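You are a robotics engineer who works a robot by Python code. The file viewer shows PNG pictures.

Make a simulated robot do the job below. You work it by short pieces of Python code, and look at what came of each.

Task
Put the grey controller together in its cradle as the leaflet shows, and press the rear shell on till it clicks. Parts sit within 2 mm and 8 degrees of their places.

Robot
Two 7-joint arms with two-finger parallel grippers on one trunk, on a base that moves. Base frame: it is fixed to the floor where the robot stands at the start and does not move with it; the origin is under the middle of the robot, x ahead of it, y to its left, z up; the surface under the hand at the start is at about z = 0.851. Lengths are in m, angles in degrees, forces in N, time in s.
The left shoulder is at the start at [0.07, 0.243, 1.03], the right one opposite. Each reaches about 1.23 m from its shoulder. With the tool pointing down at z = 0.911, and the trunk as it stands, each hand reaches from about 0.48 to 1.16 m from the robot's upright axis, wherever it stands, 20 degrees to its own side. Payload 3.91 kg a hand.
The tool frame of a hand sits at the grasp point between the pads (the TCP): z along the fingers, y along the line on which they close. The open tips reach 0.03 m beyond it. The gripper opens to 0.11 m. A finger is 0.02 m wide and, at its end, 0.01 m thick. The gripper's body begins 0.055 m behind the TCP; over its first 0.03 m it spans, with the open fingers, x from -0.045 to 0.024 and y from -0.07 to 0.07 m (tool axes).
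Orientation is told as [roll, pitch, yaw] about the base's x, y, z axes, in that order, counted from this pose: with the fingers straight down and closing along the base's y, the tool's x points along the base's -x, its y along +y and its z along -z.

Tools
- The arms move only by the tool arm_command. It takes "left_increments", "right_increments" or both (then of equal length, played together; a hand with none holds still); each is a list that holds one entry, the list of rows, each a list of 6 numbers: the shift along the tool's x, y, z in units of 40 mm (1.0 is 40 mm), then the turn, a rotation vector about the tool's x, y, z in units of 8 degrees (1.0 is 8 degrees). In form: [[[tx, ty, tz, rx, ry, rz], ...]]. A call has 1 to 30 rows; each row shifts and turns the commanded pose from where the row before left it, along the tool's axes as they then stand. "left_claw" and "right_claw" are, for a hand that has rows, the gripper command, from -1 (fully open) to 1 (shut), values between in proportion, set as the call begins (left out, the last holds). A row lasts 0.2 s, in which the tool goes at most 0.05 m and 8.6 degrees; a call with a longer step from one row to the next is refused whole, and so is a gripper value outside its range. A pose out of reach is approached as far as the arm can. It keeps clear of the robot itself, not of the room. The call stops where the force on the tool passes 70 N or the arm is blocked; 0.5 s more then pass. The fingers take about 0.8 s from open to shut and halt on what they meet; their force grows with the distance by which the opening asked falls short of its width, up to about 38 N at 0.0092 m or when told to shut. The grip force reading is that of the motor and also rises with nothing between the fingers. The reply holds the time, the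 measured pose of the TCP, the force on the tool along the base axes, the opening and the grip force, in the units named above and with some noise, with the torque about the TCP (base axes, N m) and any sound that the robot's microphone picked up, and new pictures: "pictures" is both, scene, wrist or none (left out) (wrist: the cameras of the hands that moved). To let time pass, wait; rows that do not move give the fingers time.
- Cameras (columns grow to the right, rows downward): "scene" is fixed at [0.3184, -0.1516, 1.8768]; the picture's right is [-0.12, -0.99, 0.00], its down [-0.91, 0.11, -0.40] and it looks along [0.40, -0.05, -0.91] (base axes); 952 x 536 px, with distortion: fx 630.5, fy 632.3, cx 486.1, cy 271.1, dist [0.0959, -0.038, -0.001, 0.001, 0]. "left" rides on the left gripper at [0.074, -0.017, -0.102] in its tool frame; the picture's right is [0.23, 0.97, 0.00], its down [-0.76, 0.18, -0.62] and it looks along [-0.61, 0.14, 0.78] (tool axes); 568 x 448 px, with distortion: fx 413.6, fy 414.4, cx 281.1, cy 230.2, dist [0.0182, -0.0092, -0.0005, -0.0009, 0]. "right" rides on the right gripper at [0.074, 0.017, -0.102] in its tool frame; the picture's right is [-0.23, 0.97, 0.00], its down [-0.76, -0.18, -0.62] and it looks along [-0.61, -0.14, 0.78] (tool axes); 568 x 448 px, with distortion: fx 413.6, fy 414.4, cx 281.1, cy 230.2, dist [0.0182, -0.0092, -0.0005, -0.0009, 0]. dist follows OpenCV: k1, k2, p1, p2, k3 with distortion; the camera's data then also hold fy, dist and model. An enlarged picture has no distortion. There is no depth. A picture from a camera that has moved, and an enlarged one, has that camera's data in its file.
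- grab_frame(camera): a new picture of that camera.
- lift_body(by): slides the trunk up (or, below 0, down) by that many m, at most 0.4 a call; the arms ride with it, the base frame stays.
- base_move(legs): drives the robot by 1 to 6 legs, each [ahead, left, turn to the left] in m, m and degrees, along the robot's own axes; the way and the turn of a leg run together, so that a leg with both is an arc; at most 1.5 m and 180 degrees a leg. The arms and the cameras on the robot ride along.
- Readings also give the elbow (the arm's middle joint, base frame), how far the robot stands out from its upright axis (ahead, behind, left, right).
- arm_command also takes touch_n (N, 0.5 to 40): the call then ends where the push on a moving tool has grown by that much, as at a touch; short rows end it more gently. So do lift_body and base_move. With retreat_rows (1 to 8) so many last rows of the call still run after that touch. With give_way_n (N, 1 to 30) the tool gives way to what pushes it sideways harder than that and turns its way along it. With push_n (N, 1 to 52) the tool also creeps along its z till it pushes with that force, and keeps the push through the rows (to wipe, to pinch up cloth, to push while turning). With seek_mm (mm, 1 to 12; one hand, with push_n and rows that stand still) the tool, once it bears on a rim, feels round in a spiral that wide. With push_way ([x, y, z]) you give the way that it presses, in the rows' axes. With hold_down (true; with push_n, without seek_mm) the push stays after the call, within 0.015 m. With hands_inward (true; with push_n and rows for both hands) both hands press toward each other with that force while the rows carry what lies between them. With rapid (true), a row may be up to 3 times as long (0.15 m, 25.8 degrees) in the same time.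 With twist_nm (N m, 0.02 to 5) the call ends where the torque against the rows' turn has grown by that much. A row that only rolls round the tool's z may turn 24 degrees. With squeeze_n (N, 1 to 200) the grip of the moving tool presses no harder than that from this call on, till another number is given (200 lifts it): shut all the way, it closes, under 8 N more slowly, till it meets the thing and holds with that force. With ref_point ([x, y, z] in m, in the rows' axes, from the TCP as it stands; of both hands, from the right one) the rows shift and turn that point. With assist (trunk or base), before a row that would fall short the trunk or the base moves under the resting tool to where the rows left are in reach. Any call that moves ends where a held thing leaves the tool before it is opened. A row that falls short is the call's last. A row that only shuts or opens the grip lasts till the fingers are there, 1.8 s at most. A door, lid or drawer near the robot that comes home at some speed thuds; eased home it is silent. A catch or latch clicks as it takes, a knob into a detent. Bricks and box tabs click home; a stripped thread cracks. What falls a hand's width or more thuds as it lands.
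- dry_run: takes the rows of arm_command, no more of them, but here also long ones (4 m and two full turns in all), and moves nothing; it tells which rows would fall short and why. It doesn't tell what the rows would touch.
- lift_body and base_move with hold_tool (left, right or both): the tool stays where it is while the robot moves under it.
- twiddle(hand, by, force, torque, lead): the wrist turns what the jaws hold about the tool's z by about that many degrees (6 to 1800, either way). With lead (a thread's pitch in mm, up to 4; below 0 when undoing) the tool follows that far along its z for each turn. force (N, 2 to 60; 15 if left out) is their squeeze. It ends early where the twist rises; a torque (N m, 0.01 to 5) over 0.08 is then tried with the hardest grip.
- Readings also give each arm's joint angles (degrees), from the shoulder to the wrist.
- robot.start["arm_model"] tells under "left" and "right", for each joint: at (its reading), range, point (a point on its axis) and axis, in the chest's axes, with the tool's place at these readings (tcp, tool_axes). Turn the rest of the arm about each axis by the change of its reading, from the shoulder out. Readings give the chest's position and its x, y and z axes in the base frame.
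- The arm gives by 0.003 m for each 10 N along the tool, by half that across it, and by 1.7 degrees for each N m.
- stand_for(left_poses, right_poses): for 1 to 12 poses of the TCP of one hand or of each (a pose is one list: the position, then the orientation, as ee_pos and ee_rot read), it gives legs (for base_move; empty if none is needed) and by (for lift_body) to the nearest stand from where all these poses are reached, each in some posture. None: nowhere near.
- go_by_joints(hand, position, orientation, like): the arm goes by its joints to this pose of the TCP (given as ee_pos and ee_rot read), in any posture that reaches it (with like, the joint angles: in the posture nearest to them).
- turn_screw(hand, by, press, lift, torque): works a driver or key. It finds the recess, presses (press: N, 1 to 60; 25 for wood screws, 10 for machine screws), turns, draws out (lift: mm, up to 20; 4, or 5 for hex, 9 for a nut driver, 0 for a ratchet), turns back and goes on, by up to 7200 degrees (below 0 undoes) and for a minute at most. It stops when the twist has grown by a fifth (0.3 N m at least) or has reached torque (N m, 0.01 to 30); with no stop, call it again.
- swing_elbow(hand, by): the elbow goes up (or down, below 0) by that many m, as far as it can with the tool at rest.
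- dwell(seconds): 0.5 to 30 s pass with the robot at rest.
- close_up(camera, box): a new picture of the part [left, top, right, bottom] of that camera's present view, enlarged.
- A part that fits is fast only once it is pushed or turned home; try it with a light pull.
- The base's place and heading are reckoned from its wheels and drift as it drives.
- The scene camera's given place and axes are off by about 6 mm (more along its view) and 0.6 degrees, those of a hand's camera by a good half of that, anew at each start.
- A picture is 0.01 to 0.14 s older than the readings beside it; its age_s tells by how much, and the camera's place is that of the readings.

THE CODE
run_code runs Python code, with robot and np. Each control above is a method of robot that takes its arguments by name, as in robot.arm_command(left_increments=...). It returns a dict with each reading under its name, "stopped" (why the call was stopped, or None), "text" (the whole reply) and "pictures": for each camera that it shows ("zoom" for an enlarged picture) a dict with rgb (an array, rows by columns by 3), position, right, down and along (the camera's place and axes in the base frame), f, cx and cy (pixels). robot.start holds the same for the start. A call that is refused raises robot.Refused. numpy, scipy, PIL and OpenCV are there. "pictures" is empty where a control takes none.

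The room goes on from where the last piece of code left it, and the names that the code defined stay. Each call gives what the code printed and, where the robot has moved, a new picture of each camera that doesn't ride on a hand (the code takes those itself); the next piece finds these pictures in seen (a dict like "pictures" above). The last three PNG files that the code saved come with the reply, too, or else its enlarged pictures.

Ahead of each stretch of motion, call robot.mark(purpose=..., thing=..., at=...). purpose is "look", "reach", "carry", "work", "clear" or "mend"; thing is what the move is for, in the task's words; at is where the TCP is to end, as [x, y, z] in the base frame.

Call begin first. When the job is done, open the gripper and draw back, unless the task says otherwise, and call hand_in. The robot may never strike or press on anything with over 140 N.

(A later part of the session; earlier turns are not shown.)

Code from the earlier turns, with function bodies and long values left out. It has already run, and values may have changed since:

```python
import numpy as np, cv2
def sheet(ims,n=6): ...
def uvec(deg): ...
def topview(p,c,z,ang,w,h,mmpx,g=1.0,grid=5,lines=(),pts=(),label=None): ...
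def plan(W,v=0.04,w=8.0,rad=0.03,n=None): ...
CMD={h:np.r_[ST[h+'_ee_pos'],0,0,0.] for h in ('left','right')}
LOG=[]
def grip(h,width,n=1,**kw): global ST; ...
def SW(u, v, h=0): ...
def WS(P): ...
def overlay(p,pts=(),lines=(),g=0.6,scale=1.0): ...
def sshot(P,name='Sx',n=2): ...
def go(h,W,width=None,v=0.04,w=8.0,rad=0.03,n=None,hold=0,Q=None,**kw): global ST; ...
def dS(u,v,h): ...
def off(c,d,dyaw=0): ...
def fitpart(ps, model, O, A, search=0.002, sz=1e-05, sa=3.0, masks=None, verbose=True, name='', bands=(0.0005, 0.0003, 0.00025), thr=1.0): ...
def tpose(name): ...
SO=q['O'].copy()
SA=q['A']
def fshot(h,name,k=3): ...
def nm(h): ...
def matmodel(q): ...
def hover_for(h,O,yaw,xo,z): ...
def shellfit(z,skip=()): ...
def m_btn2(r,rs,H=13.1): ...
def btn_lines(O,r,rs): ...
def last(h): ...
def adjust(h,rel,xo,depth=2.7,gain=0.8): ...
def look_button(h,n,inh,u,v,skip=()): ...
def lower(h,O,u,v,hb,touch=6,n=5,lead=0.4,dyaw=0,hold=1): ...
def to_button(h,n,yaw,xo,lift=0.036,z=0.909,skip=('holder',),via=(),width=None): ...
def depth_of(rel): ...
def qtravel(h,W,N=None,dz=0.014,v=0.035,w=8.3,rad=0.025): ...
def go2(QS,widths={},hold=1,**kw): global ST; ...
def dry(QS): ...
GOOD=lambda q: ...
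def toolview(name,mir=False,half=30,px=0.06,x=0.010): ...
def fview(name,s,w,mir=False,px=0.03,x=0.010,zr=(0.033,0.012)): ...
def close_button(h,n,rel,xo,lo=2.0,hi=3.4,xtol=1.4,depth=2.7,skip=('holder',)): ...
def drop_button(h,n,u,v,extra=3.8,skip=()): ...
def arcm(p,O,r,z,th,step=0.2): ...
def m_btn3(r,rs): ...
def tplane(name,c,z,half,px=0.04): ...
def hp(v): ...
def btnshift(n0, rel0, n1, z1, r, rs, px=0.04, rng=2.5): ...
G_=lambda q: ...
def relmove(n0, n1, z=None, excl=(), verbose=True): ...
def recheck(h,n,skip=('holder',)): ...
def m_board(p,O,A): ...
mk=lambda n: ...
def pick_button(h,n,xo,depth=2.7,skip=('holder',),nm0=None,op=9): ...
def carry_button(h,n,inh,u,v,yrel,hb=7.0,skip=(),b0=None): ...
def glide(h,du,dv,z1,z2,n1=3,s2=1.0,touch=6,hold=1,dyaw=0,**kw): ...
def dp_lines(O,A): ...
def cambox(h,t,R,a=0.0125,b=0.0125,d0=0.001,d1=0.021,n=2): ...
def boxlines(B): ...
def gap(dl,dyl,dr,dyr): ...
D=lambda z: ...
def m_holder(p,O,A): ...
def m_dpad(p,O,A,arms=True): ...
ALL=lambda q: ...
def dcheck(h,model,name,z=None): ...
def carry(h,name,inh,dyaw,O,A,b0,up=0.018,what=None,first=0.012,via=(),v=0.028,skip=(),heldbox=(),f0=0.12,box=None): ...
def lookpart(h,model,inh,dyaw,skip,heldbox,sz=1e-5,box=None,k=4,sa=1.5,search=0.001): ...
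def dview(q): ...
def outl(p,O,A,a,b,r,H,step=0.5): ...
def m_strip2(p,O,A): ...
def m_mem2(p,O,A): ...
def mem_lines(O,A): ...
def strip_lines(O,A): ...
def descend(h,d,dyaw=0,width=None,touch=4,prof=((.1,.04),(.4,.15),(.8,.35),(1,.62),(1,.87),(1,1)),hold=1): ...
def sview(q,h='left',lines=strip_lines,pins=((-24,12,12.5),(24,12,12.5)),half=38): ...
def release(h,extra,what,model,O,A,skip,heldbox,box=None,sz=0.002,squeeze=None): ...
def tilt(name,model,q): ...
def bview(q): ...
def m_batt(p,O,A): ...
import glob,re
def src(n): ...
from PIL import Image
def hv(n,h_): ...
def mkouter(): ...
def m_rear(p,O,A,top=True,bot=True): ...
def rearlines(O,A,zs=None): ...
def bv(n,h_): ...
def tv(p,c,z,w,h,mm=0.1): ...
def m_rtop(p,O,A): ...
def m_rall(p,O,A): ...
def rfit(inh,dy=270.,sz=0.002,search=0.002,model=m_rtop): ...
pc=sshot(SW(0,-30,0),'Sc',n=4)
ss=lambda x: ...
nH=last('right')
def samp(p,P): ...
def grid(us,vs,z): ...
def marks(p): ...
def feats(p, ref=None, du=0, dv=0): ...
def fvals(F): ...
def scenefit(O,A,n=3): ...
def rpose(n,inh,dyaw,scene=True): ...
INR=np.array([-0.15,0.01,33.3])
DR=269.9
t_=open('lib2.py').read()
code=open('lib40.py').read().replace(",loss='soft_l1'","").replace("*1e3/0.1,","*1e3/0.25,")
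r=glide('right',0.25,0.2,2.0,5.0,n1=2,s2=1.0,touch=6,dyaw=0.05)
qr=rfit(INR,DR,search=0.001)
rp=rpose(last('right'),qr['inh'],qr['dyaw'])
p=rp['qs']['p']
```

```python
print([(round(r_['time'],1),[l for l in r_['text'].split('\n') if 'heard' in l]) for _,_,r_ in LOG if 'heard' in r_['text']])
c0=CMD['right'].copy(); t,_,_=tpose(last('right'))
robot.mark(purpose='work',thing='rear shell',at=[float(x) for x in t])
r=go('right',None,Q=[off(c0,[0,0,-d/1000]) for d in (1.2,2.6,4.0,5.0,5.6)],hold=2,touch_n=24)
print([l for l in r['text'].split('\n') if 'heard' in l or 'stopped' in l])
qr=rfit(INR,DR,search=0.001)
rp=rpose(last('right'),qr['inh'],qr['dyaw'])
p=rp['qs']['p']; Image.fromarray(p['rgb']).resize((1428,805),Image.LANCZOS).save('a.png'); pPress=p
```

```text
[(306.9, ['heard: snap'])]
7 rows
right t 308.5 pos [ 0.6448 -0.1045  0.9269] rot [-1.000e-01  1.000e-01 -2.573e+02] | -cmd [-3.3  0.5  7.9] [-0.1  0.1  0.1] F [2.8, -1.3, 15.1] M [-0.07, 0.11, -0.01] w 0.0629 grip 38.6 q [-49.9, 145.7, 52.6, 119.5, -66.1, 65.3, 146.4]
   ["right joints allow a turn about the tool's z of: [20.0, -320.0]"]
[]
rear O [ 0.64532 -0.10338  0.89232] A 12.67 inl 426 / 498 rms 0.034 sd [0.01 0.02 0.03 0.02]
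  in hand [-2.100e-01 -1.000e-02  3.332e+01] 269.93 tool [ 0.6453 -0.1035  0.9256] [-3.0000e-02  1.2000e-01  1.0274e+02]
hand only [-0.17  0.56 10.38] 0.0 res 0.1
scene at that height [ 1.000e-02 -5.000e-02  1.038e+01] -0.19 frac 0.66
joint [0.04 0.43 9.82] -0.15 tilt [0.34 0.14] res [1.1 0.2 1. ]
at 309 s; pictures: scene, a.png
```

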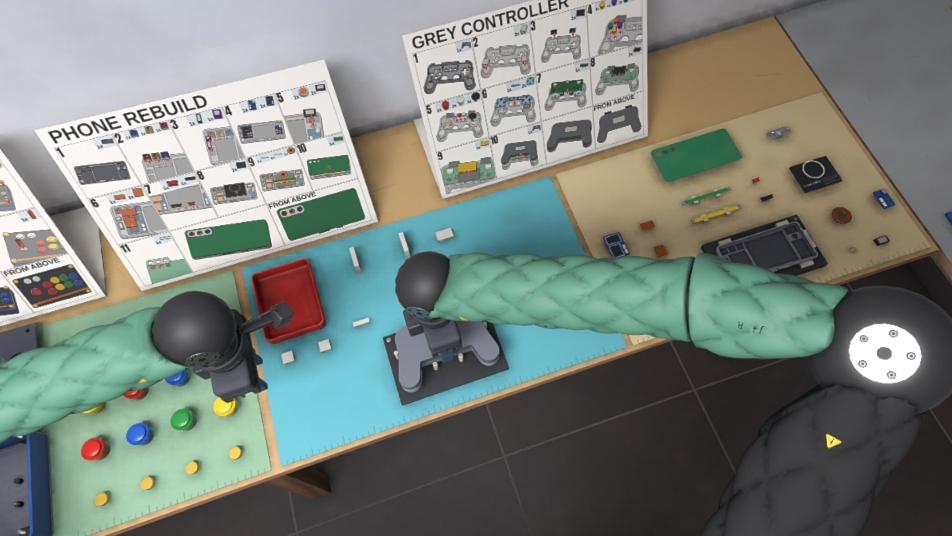

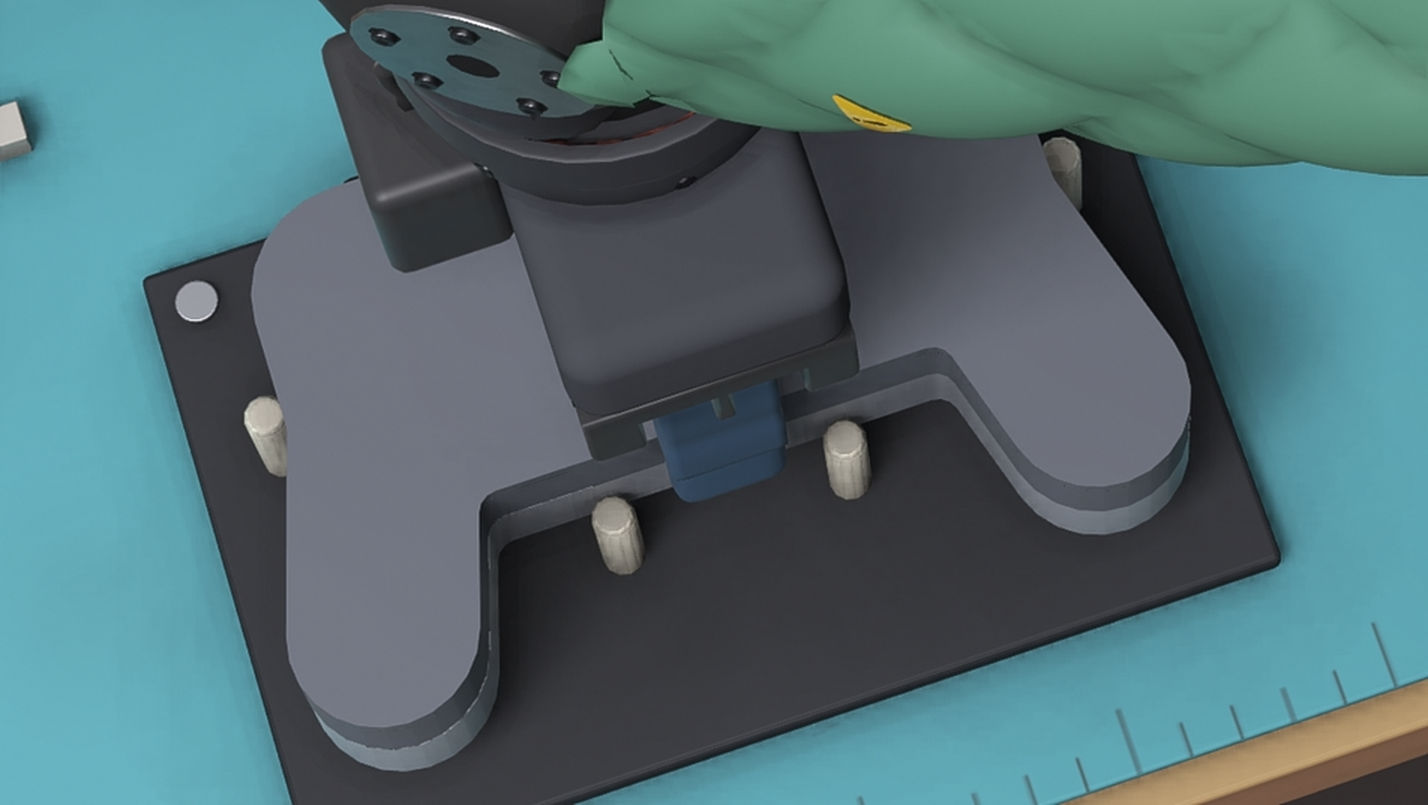

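```python
robot.mark(purpose='work',thing='rear shell',at=[float(t[0]),float(t[1]),float(t[2]+0.002)])
r=go('right',None,Q=[off(c0,[0,0,d/1000]) for d in (-3.5,-0.5,1.8,3.2,3.8)],hold=2)
print([l for l in r['text'].split('\n') if 'heard' in l or 'stopped' in l])
qr=rfit(INR,DR,search=0.001)
rp=rpose(last('right'),qr['inh'],qr['dyaw'])
p=rp['qs']['p']; pPull=p
ims=[topview(pp,SW(u_,-58,0)[:2],SW(0,0,0)[2],SA,50,40,0.08,grid=5,g=0.7,label=l_) for pp,l_ in ((pPress,'pressed'),(pPull,'pulled')) for u_ in (-66,66)]
Image.fromarray(sheet(ims,2)).save('a.png')
def m_fbot(p,O,A):
    P,N,pol=m_rear(p,O,A,top=False); L=np.c_[(P-O)@uvec(A-90),(P-O)@uvec(A)]*1e3; k=(L[:,1]<-55); return P[k],N[k],pol[k]
for pp in (pc,pPress,pPull):
    qq=fitpart(pp,m_fbot,SW(0,0,-6),SA,search=0.0015,sz=1e-5,sa=0.5,name='front bottom',bands=(0.0006,0.0004,0.0004),verbose=False); print(WS(qq['O']).round(2),round(qq['A']-SA,2),round(qq['frac'],2))
```

```text
7 rows
right t 310.0 pos [ 0.6445 -0.105   0.9281] rot [-3.000e-01  1.000e-01 -2.574e+02] | -cmd [-3.6 -0.  -0.3] [-0.3  0.1 -0. ] F [2.9, -1.0, -2.9] M [-0.03, -0.22, -0.07] w 0.0629 grip 37.3 q [-49.5, 145.7, 52.5, 119.8, -66.1, 65.1, 146.7]
   ["right joints allow a turn about the tool's z of: [20.0, -320.0]"]
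[]
rear O [ 0.64525 -0.10494  0.89382] A 12.65 inl 412 / 498 rms 0.031 sd [0.01 0.03 0.03 0.02]
  in hand [-0.18  0.06 33.27] 269.94 tool [ 0.6451 -0.1051  0.9271] [ -0.35   0.15 102.71]
hand only [-0.16  0.43 11.78] -0.01 res 0.12
scene at that height [ 1.000e-02 -3.300e-01  1.178e+01] -0.24 frac 0.54
joint [ 0.09  0.26 11.09] -0.19 tilt [0.08 0.16] res [1.5 0.1 1.3]
[-0.04  0.08 -6.  ] 0.01 1.0
[-0.05  0.03 -6.  ] -0.04 1.0
[-0.03  0.24 -6.  ] -0.08 0.96
at 310 s; pictures: scene, a.png
```

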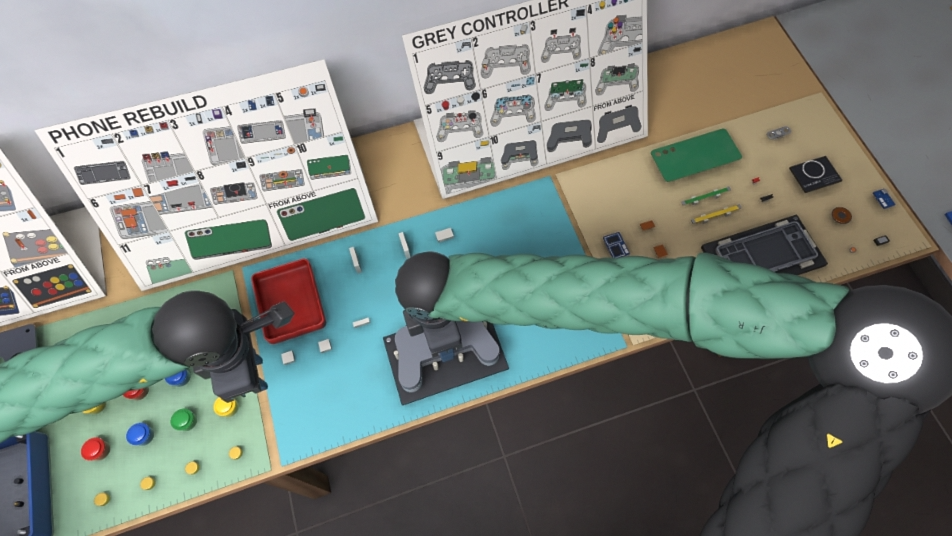

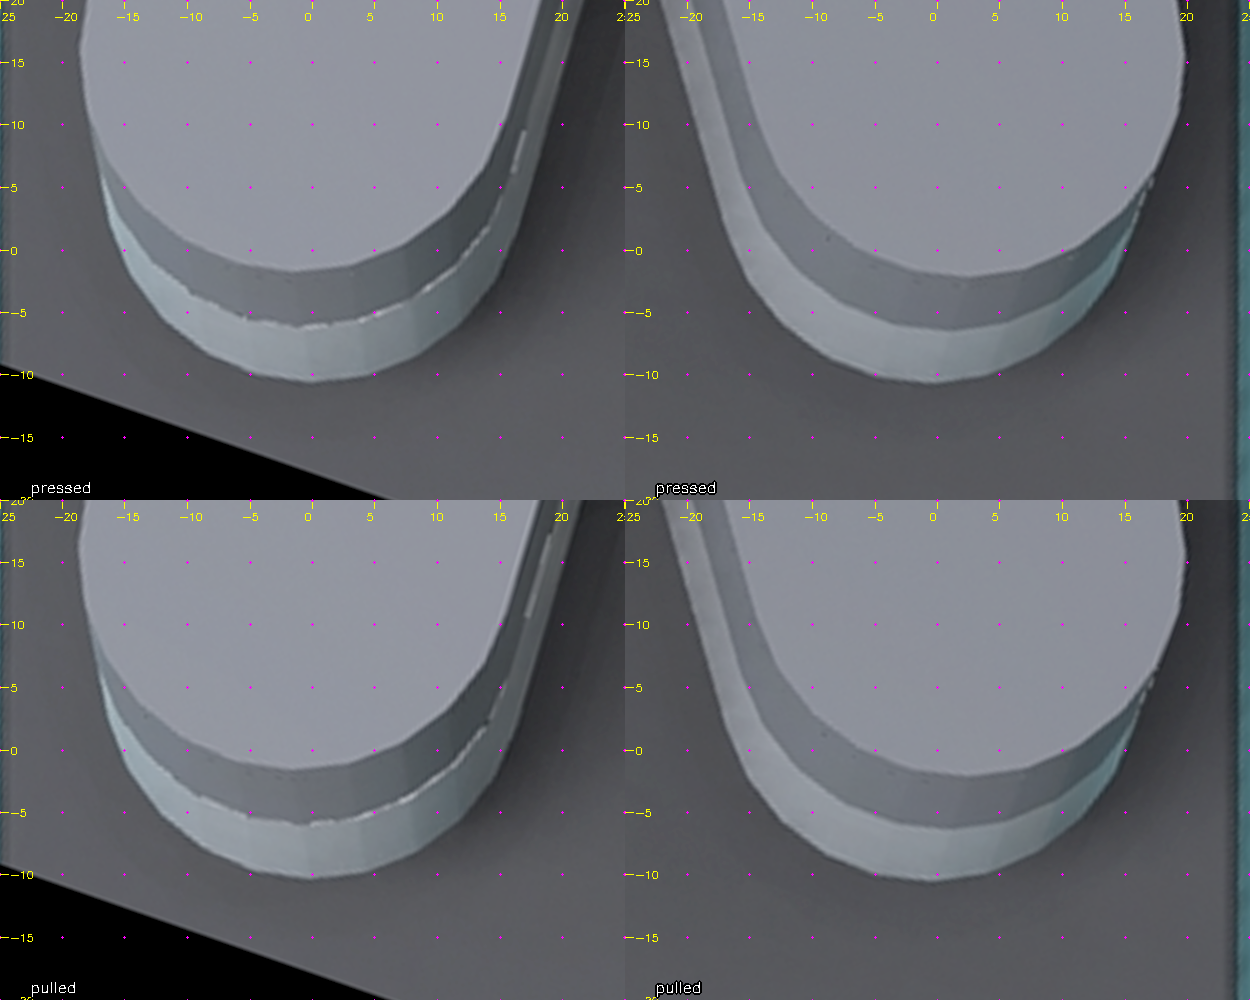

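```python
robot.mark(purpose='carry',thing='controller',at=[float(x) for x in t])
r=go('right',None,Q=[off(c0,[0,0,d/1000]) for d in (2.6,1.0,0.0)],hold=2)
qr=rfit(INR,DR,search=0.001)
rp=rpose(last('right'),qr['inh'],qr['dyaw'])
if WS(rp['O'])[2]<10.1:
    robot.mark(purpose='clear',thing='rear shell',at=[float(t[0]),float(t[1]),float(t[2]+0.04)])
    r=grip('right',0.080,n=2)
    print([l for l in r['text'].split('\n') if 'heard' in l or 'stopped' in l])
m=fshot('right',nm('right')); Image.fromarray(m['rgb']).resize((1136,896)).save('a.png')
```

```text
5 rows
right t 311.1 pos [ 0.6447 -0.1049  0.9267] rot [-2.000e-01  1.000e-01 -2.574e+02] | -cmd [-3.4  0.1  2.1] [-0.2  0.1 -0. ] F [3.3, 1.3, -0.1] M [-0.01, -0.06, -0.06] w 0.0629 grip 38.0 q [-49.6, 145.8, 52.4, 119.8, -66.1, 65.0, 146.6]
   ["right joints allow a turn about the tool's z of: [20.0, -320.0]"]
rear O [ 0.64478 -0.10451  0.89186] A 12.59 inl 433 / 498 rms 0.039 sd [0.01 0.03 0.03 0.02]
  in hand [-1.300e-01  3.000e-02  3.323e+01] 269.94 tool [ 0.6447 -0.1046  0.9251] [-2.1000e-01  4.0000e-02  1.0265e+02]
hand only [-0.06  0.42 10.62] -0.07 res 0.11
scene at that height [ 1.000e-02 -2.100e-01  1.062e+01] -0.27 frac 0.6
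joint [ 0.15  0.28 10.01] -0.22 tilt [0.21 0.09] res [ 1.2 -0.2  1.2]
right t 312.5 pos [ 0.6447 -0.105   0.9263] rot [ 1.000e-01  1.000e-01 -2.574e+02] | -cmd [-3.4 -0.   1.7] [ 0.1  0.1 -0. ] F [-0.2, -0.6, 0.5] M [0.03, 0.0, -0.02] w 0.08 grip 0.0 q [-49.6, 145.8, 52.4, 119.6, -65.9, 65.1, 146.5]
   ["right joints allow a turn about the tool's z of: [20.0, -320.0]"]
[]
at 313 s; pictures: scene, a.png
```

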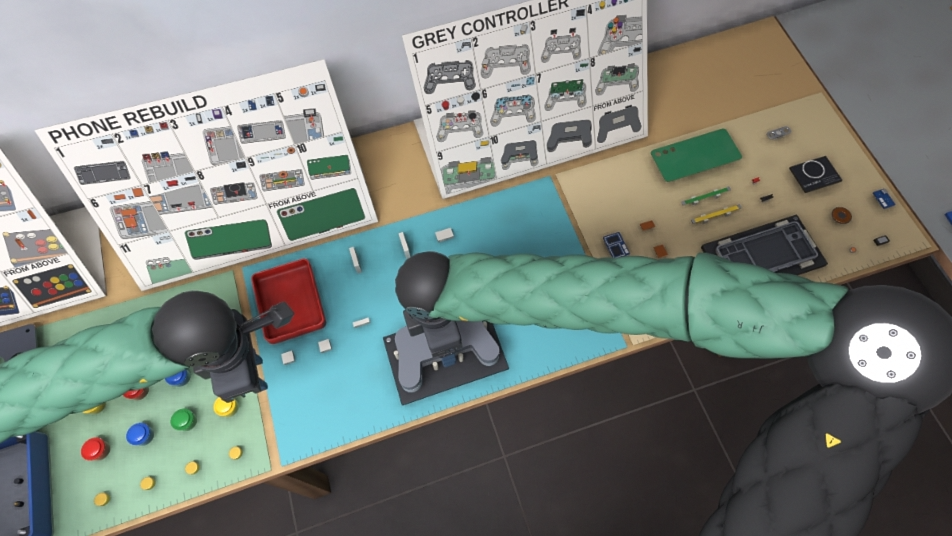

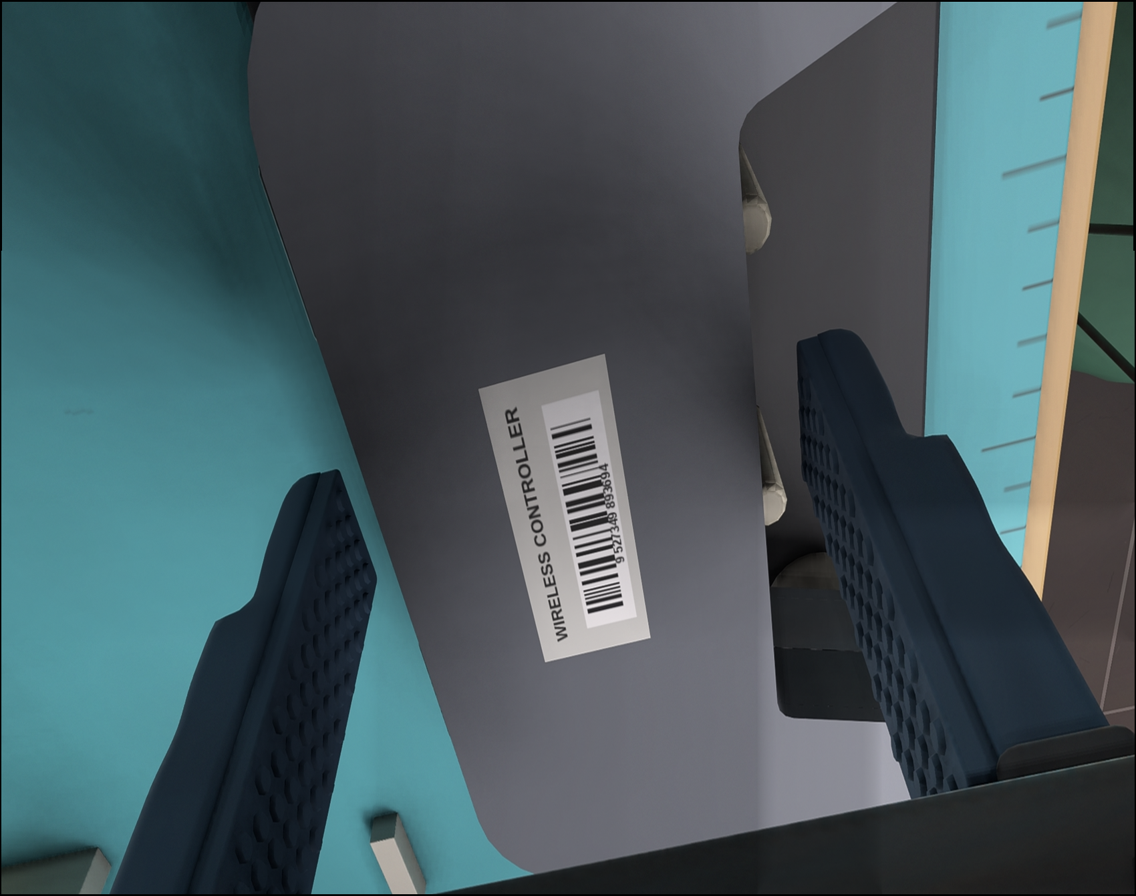

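```python
c=CMD['right'].copy(); T=np.r_[0.65,-0.28,1.01,0,0,c[5]]
robot.mark(purpose='clear',thing='rear shell',at=[float(x) for x in T[:3]])
Q=[off(c,[0,0,0.005]),off(c,[0,0,0.018])]+list(plan([off(c,[0,0,0.018]),off(c,[0,-0.004,0.055]),T],0.035,8,0.025)[1:])
r=go('right',None,Q=Q,hold=1)
pf=sshot(SW(0,-12,15),'Sf',n=4)
qq=fitpart(pf,m_rtop,SW(0,0,10),SA,search=0.0015,sz=1e-5,sa=1,name='rear',bands=(0.0006,0.0004,0.0004)); print(WS(qq['O']).round(2),round(qq['A']-SA,2))
qq=fitpart(pf,m_fbot,SW(0,0,-6),SA,search=0.0015,sz=1e-5,sa=0.5,name='front bottom',bands=(0.0006,0.0004,0.0004)); print(WS(qq['O']).round(2),round(qq['A']-SA,2))
Image.fromarray(pf['rgb']).resize((1428,805),Image.LANCZOS).save('a.png')
a=robot.start['pictures']['scene']['rgb']; b=robot.grab_frame(camera='scene')['pictures']['scene']['rgb']
Image.fromarray(np.vstack([a,b])).resize((1428,1608),Image.LANCZOS).save('b.png')
```

```text
11 rows
right t 315.2 pos [ 0.6474 -0.2805  1.0113] rot [ 1.000e-01  0.000e+00 -2.574e+02] | -cmd [-2.6 -0.5  1.3] [ 0.1  0.  -0. ] F [0.1, -0.1, 0.8] M [0.03, -0.01, -0.02] w 0.08 grip 0.0 q [-40.2, 127.5, 49.1, 118.9, -64.8, 78.6, 130.7]
   ["right joints allow a turn about the tool's z of: [50.0, -300.0]"]
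rear O [ 0.64439 -0.10458  0.89424] A 12.57 inl 855 / 1000 rms 0.049 sd [0.01 0.01 0.01 0.01]
[ 0.    0.01 10.  ] -0.28
front bottom O [ 0.64439 -0.10453  0.87824] A 12.71 inl 70 / 70 rms 0.046 sd [0.05 0.05 0.01 0.04]
[-0.04  0.02 -6.  ] -0.14
at 315 s; pictures: scene, a.png, b.png
```

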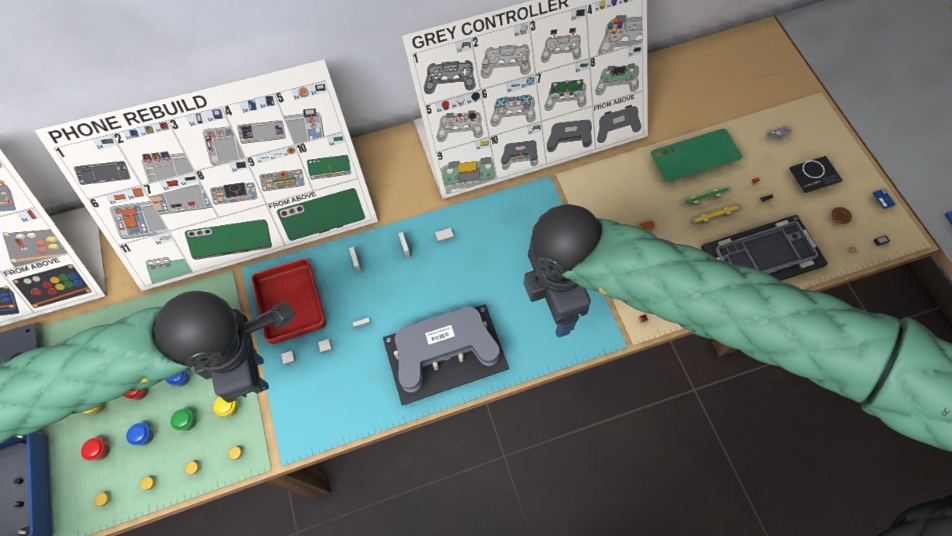

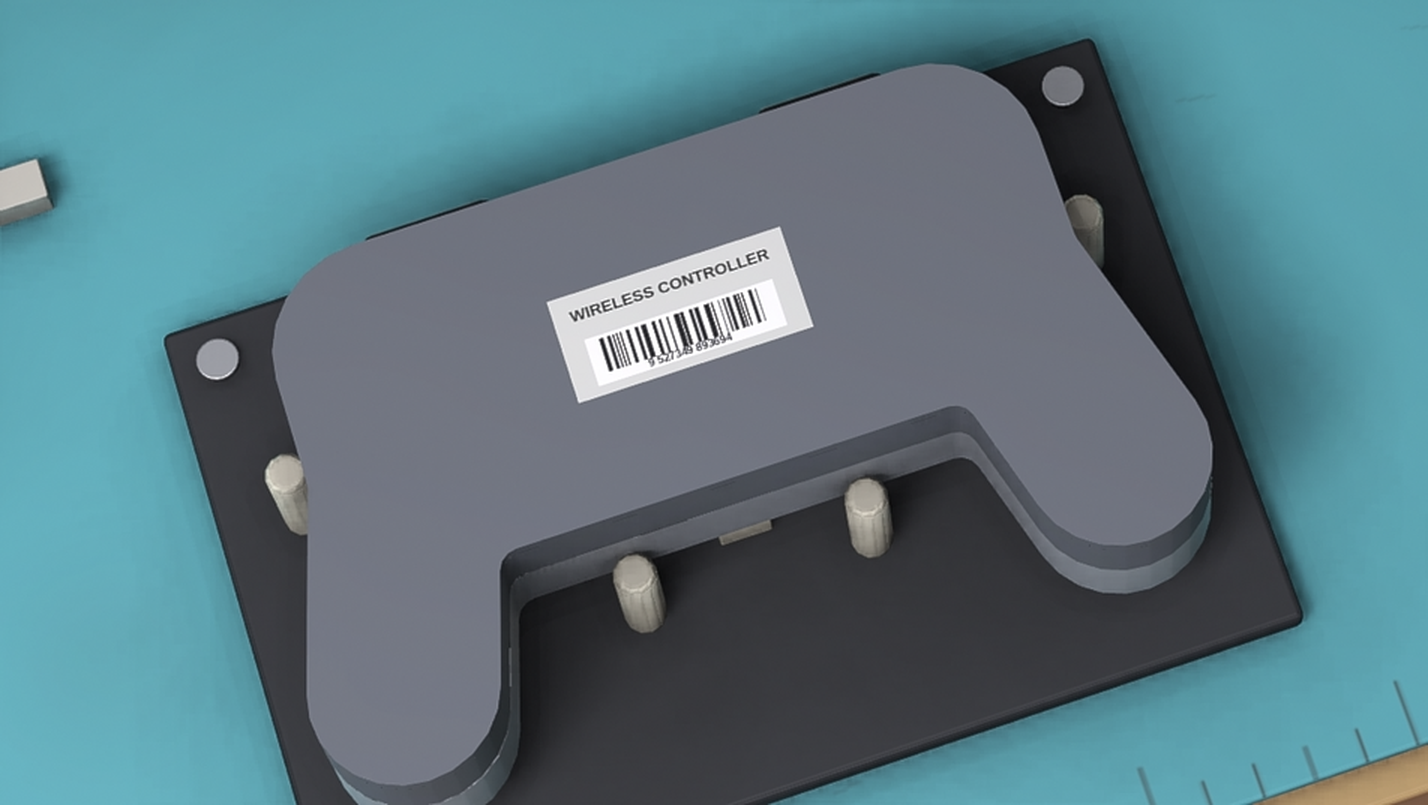

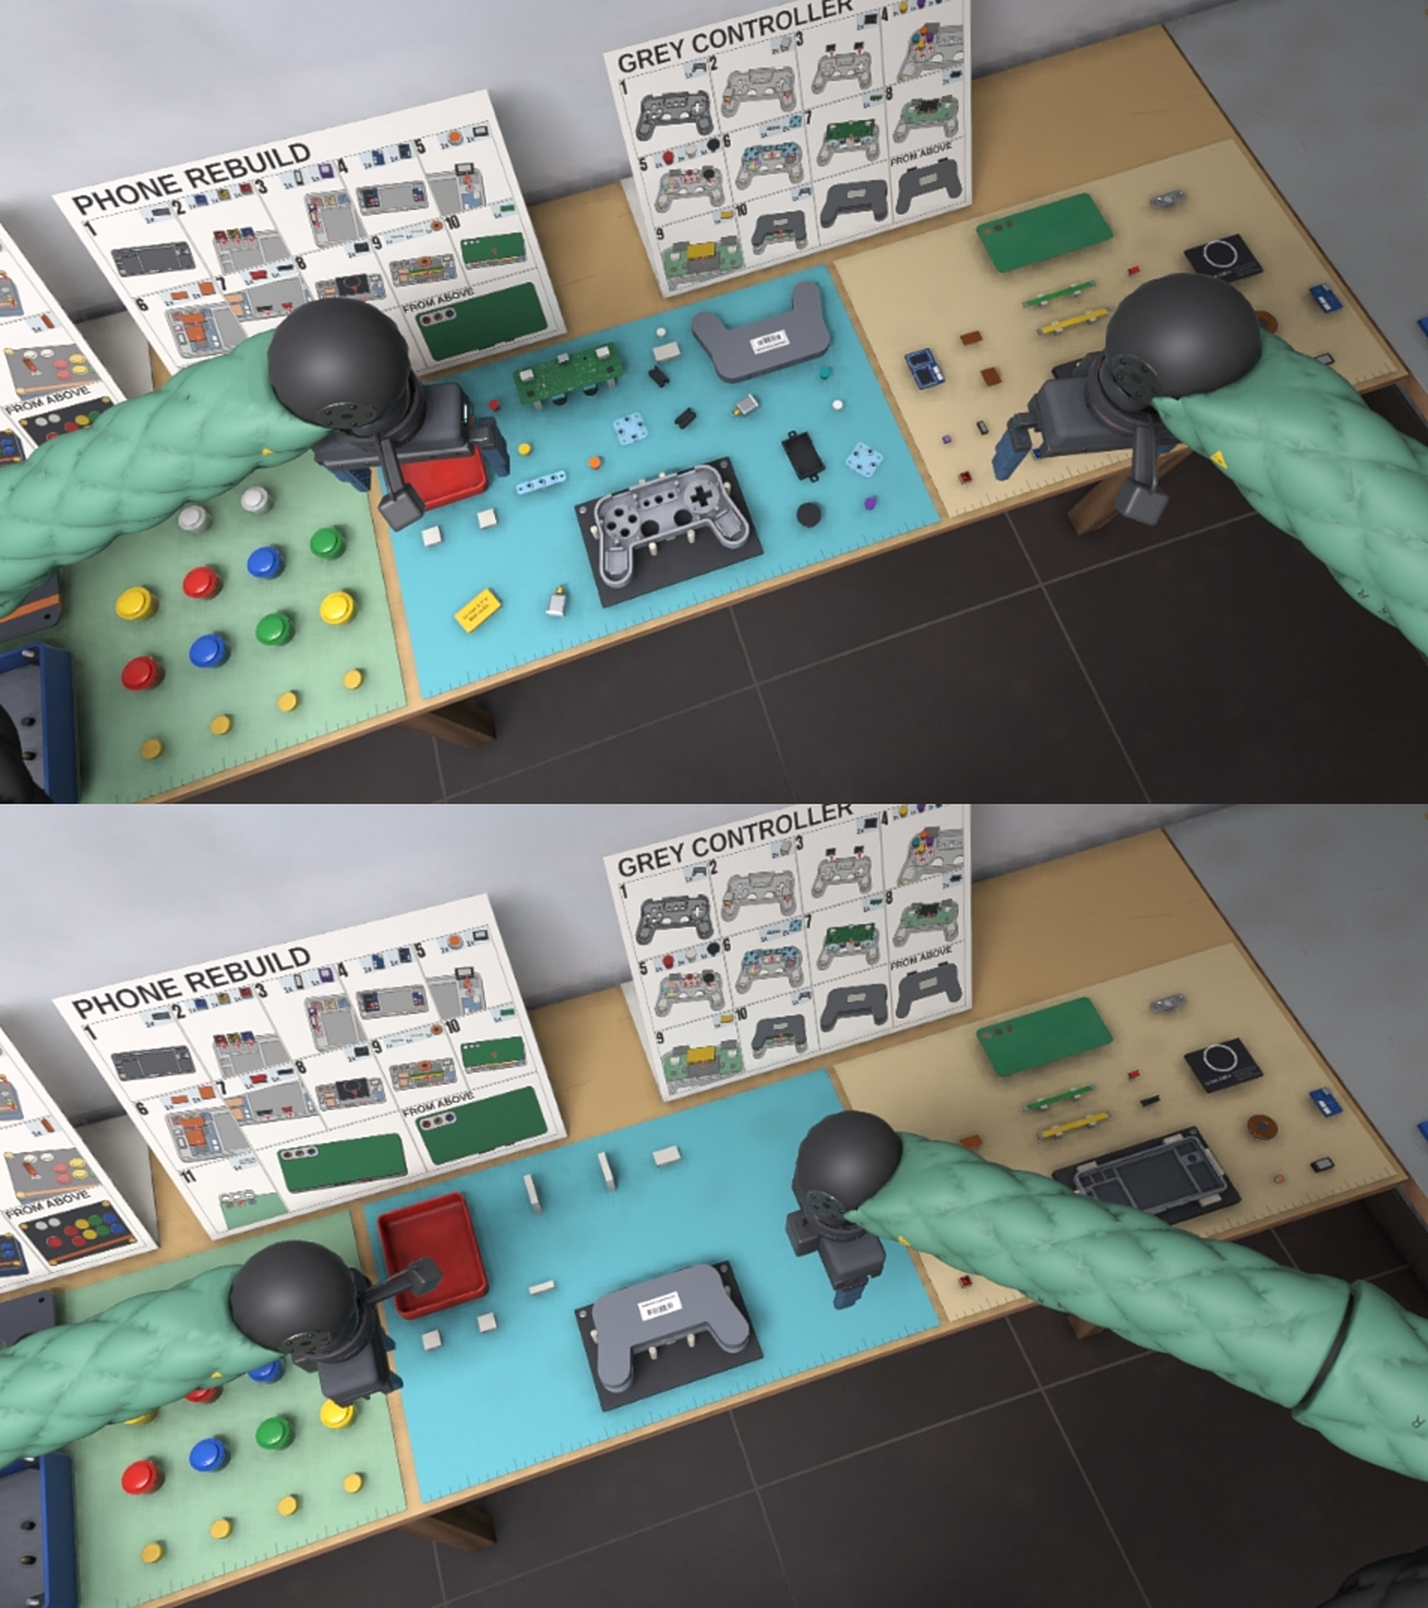

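Request:
hand_in()

```text
Handed in.
```

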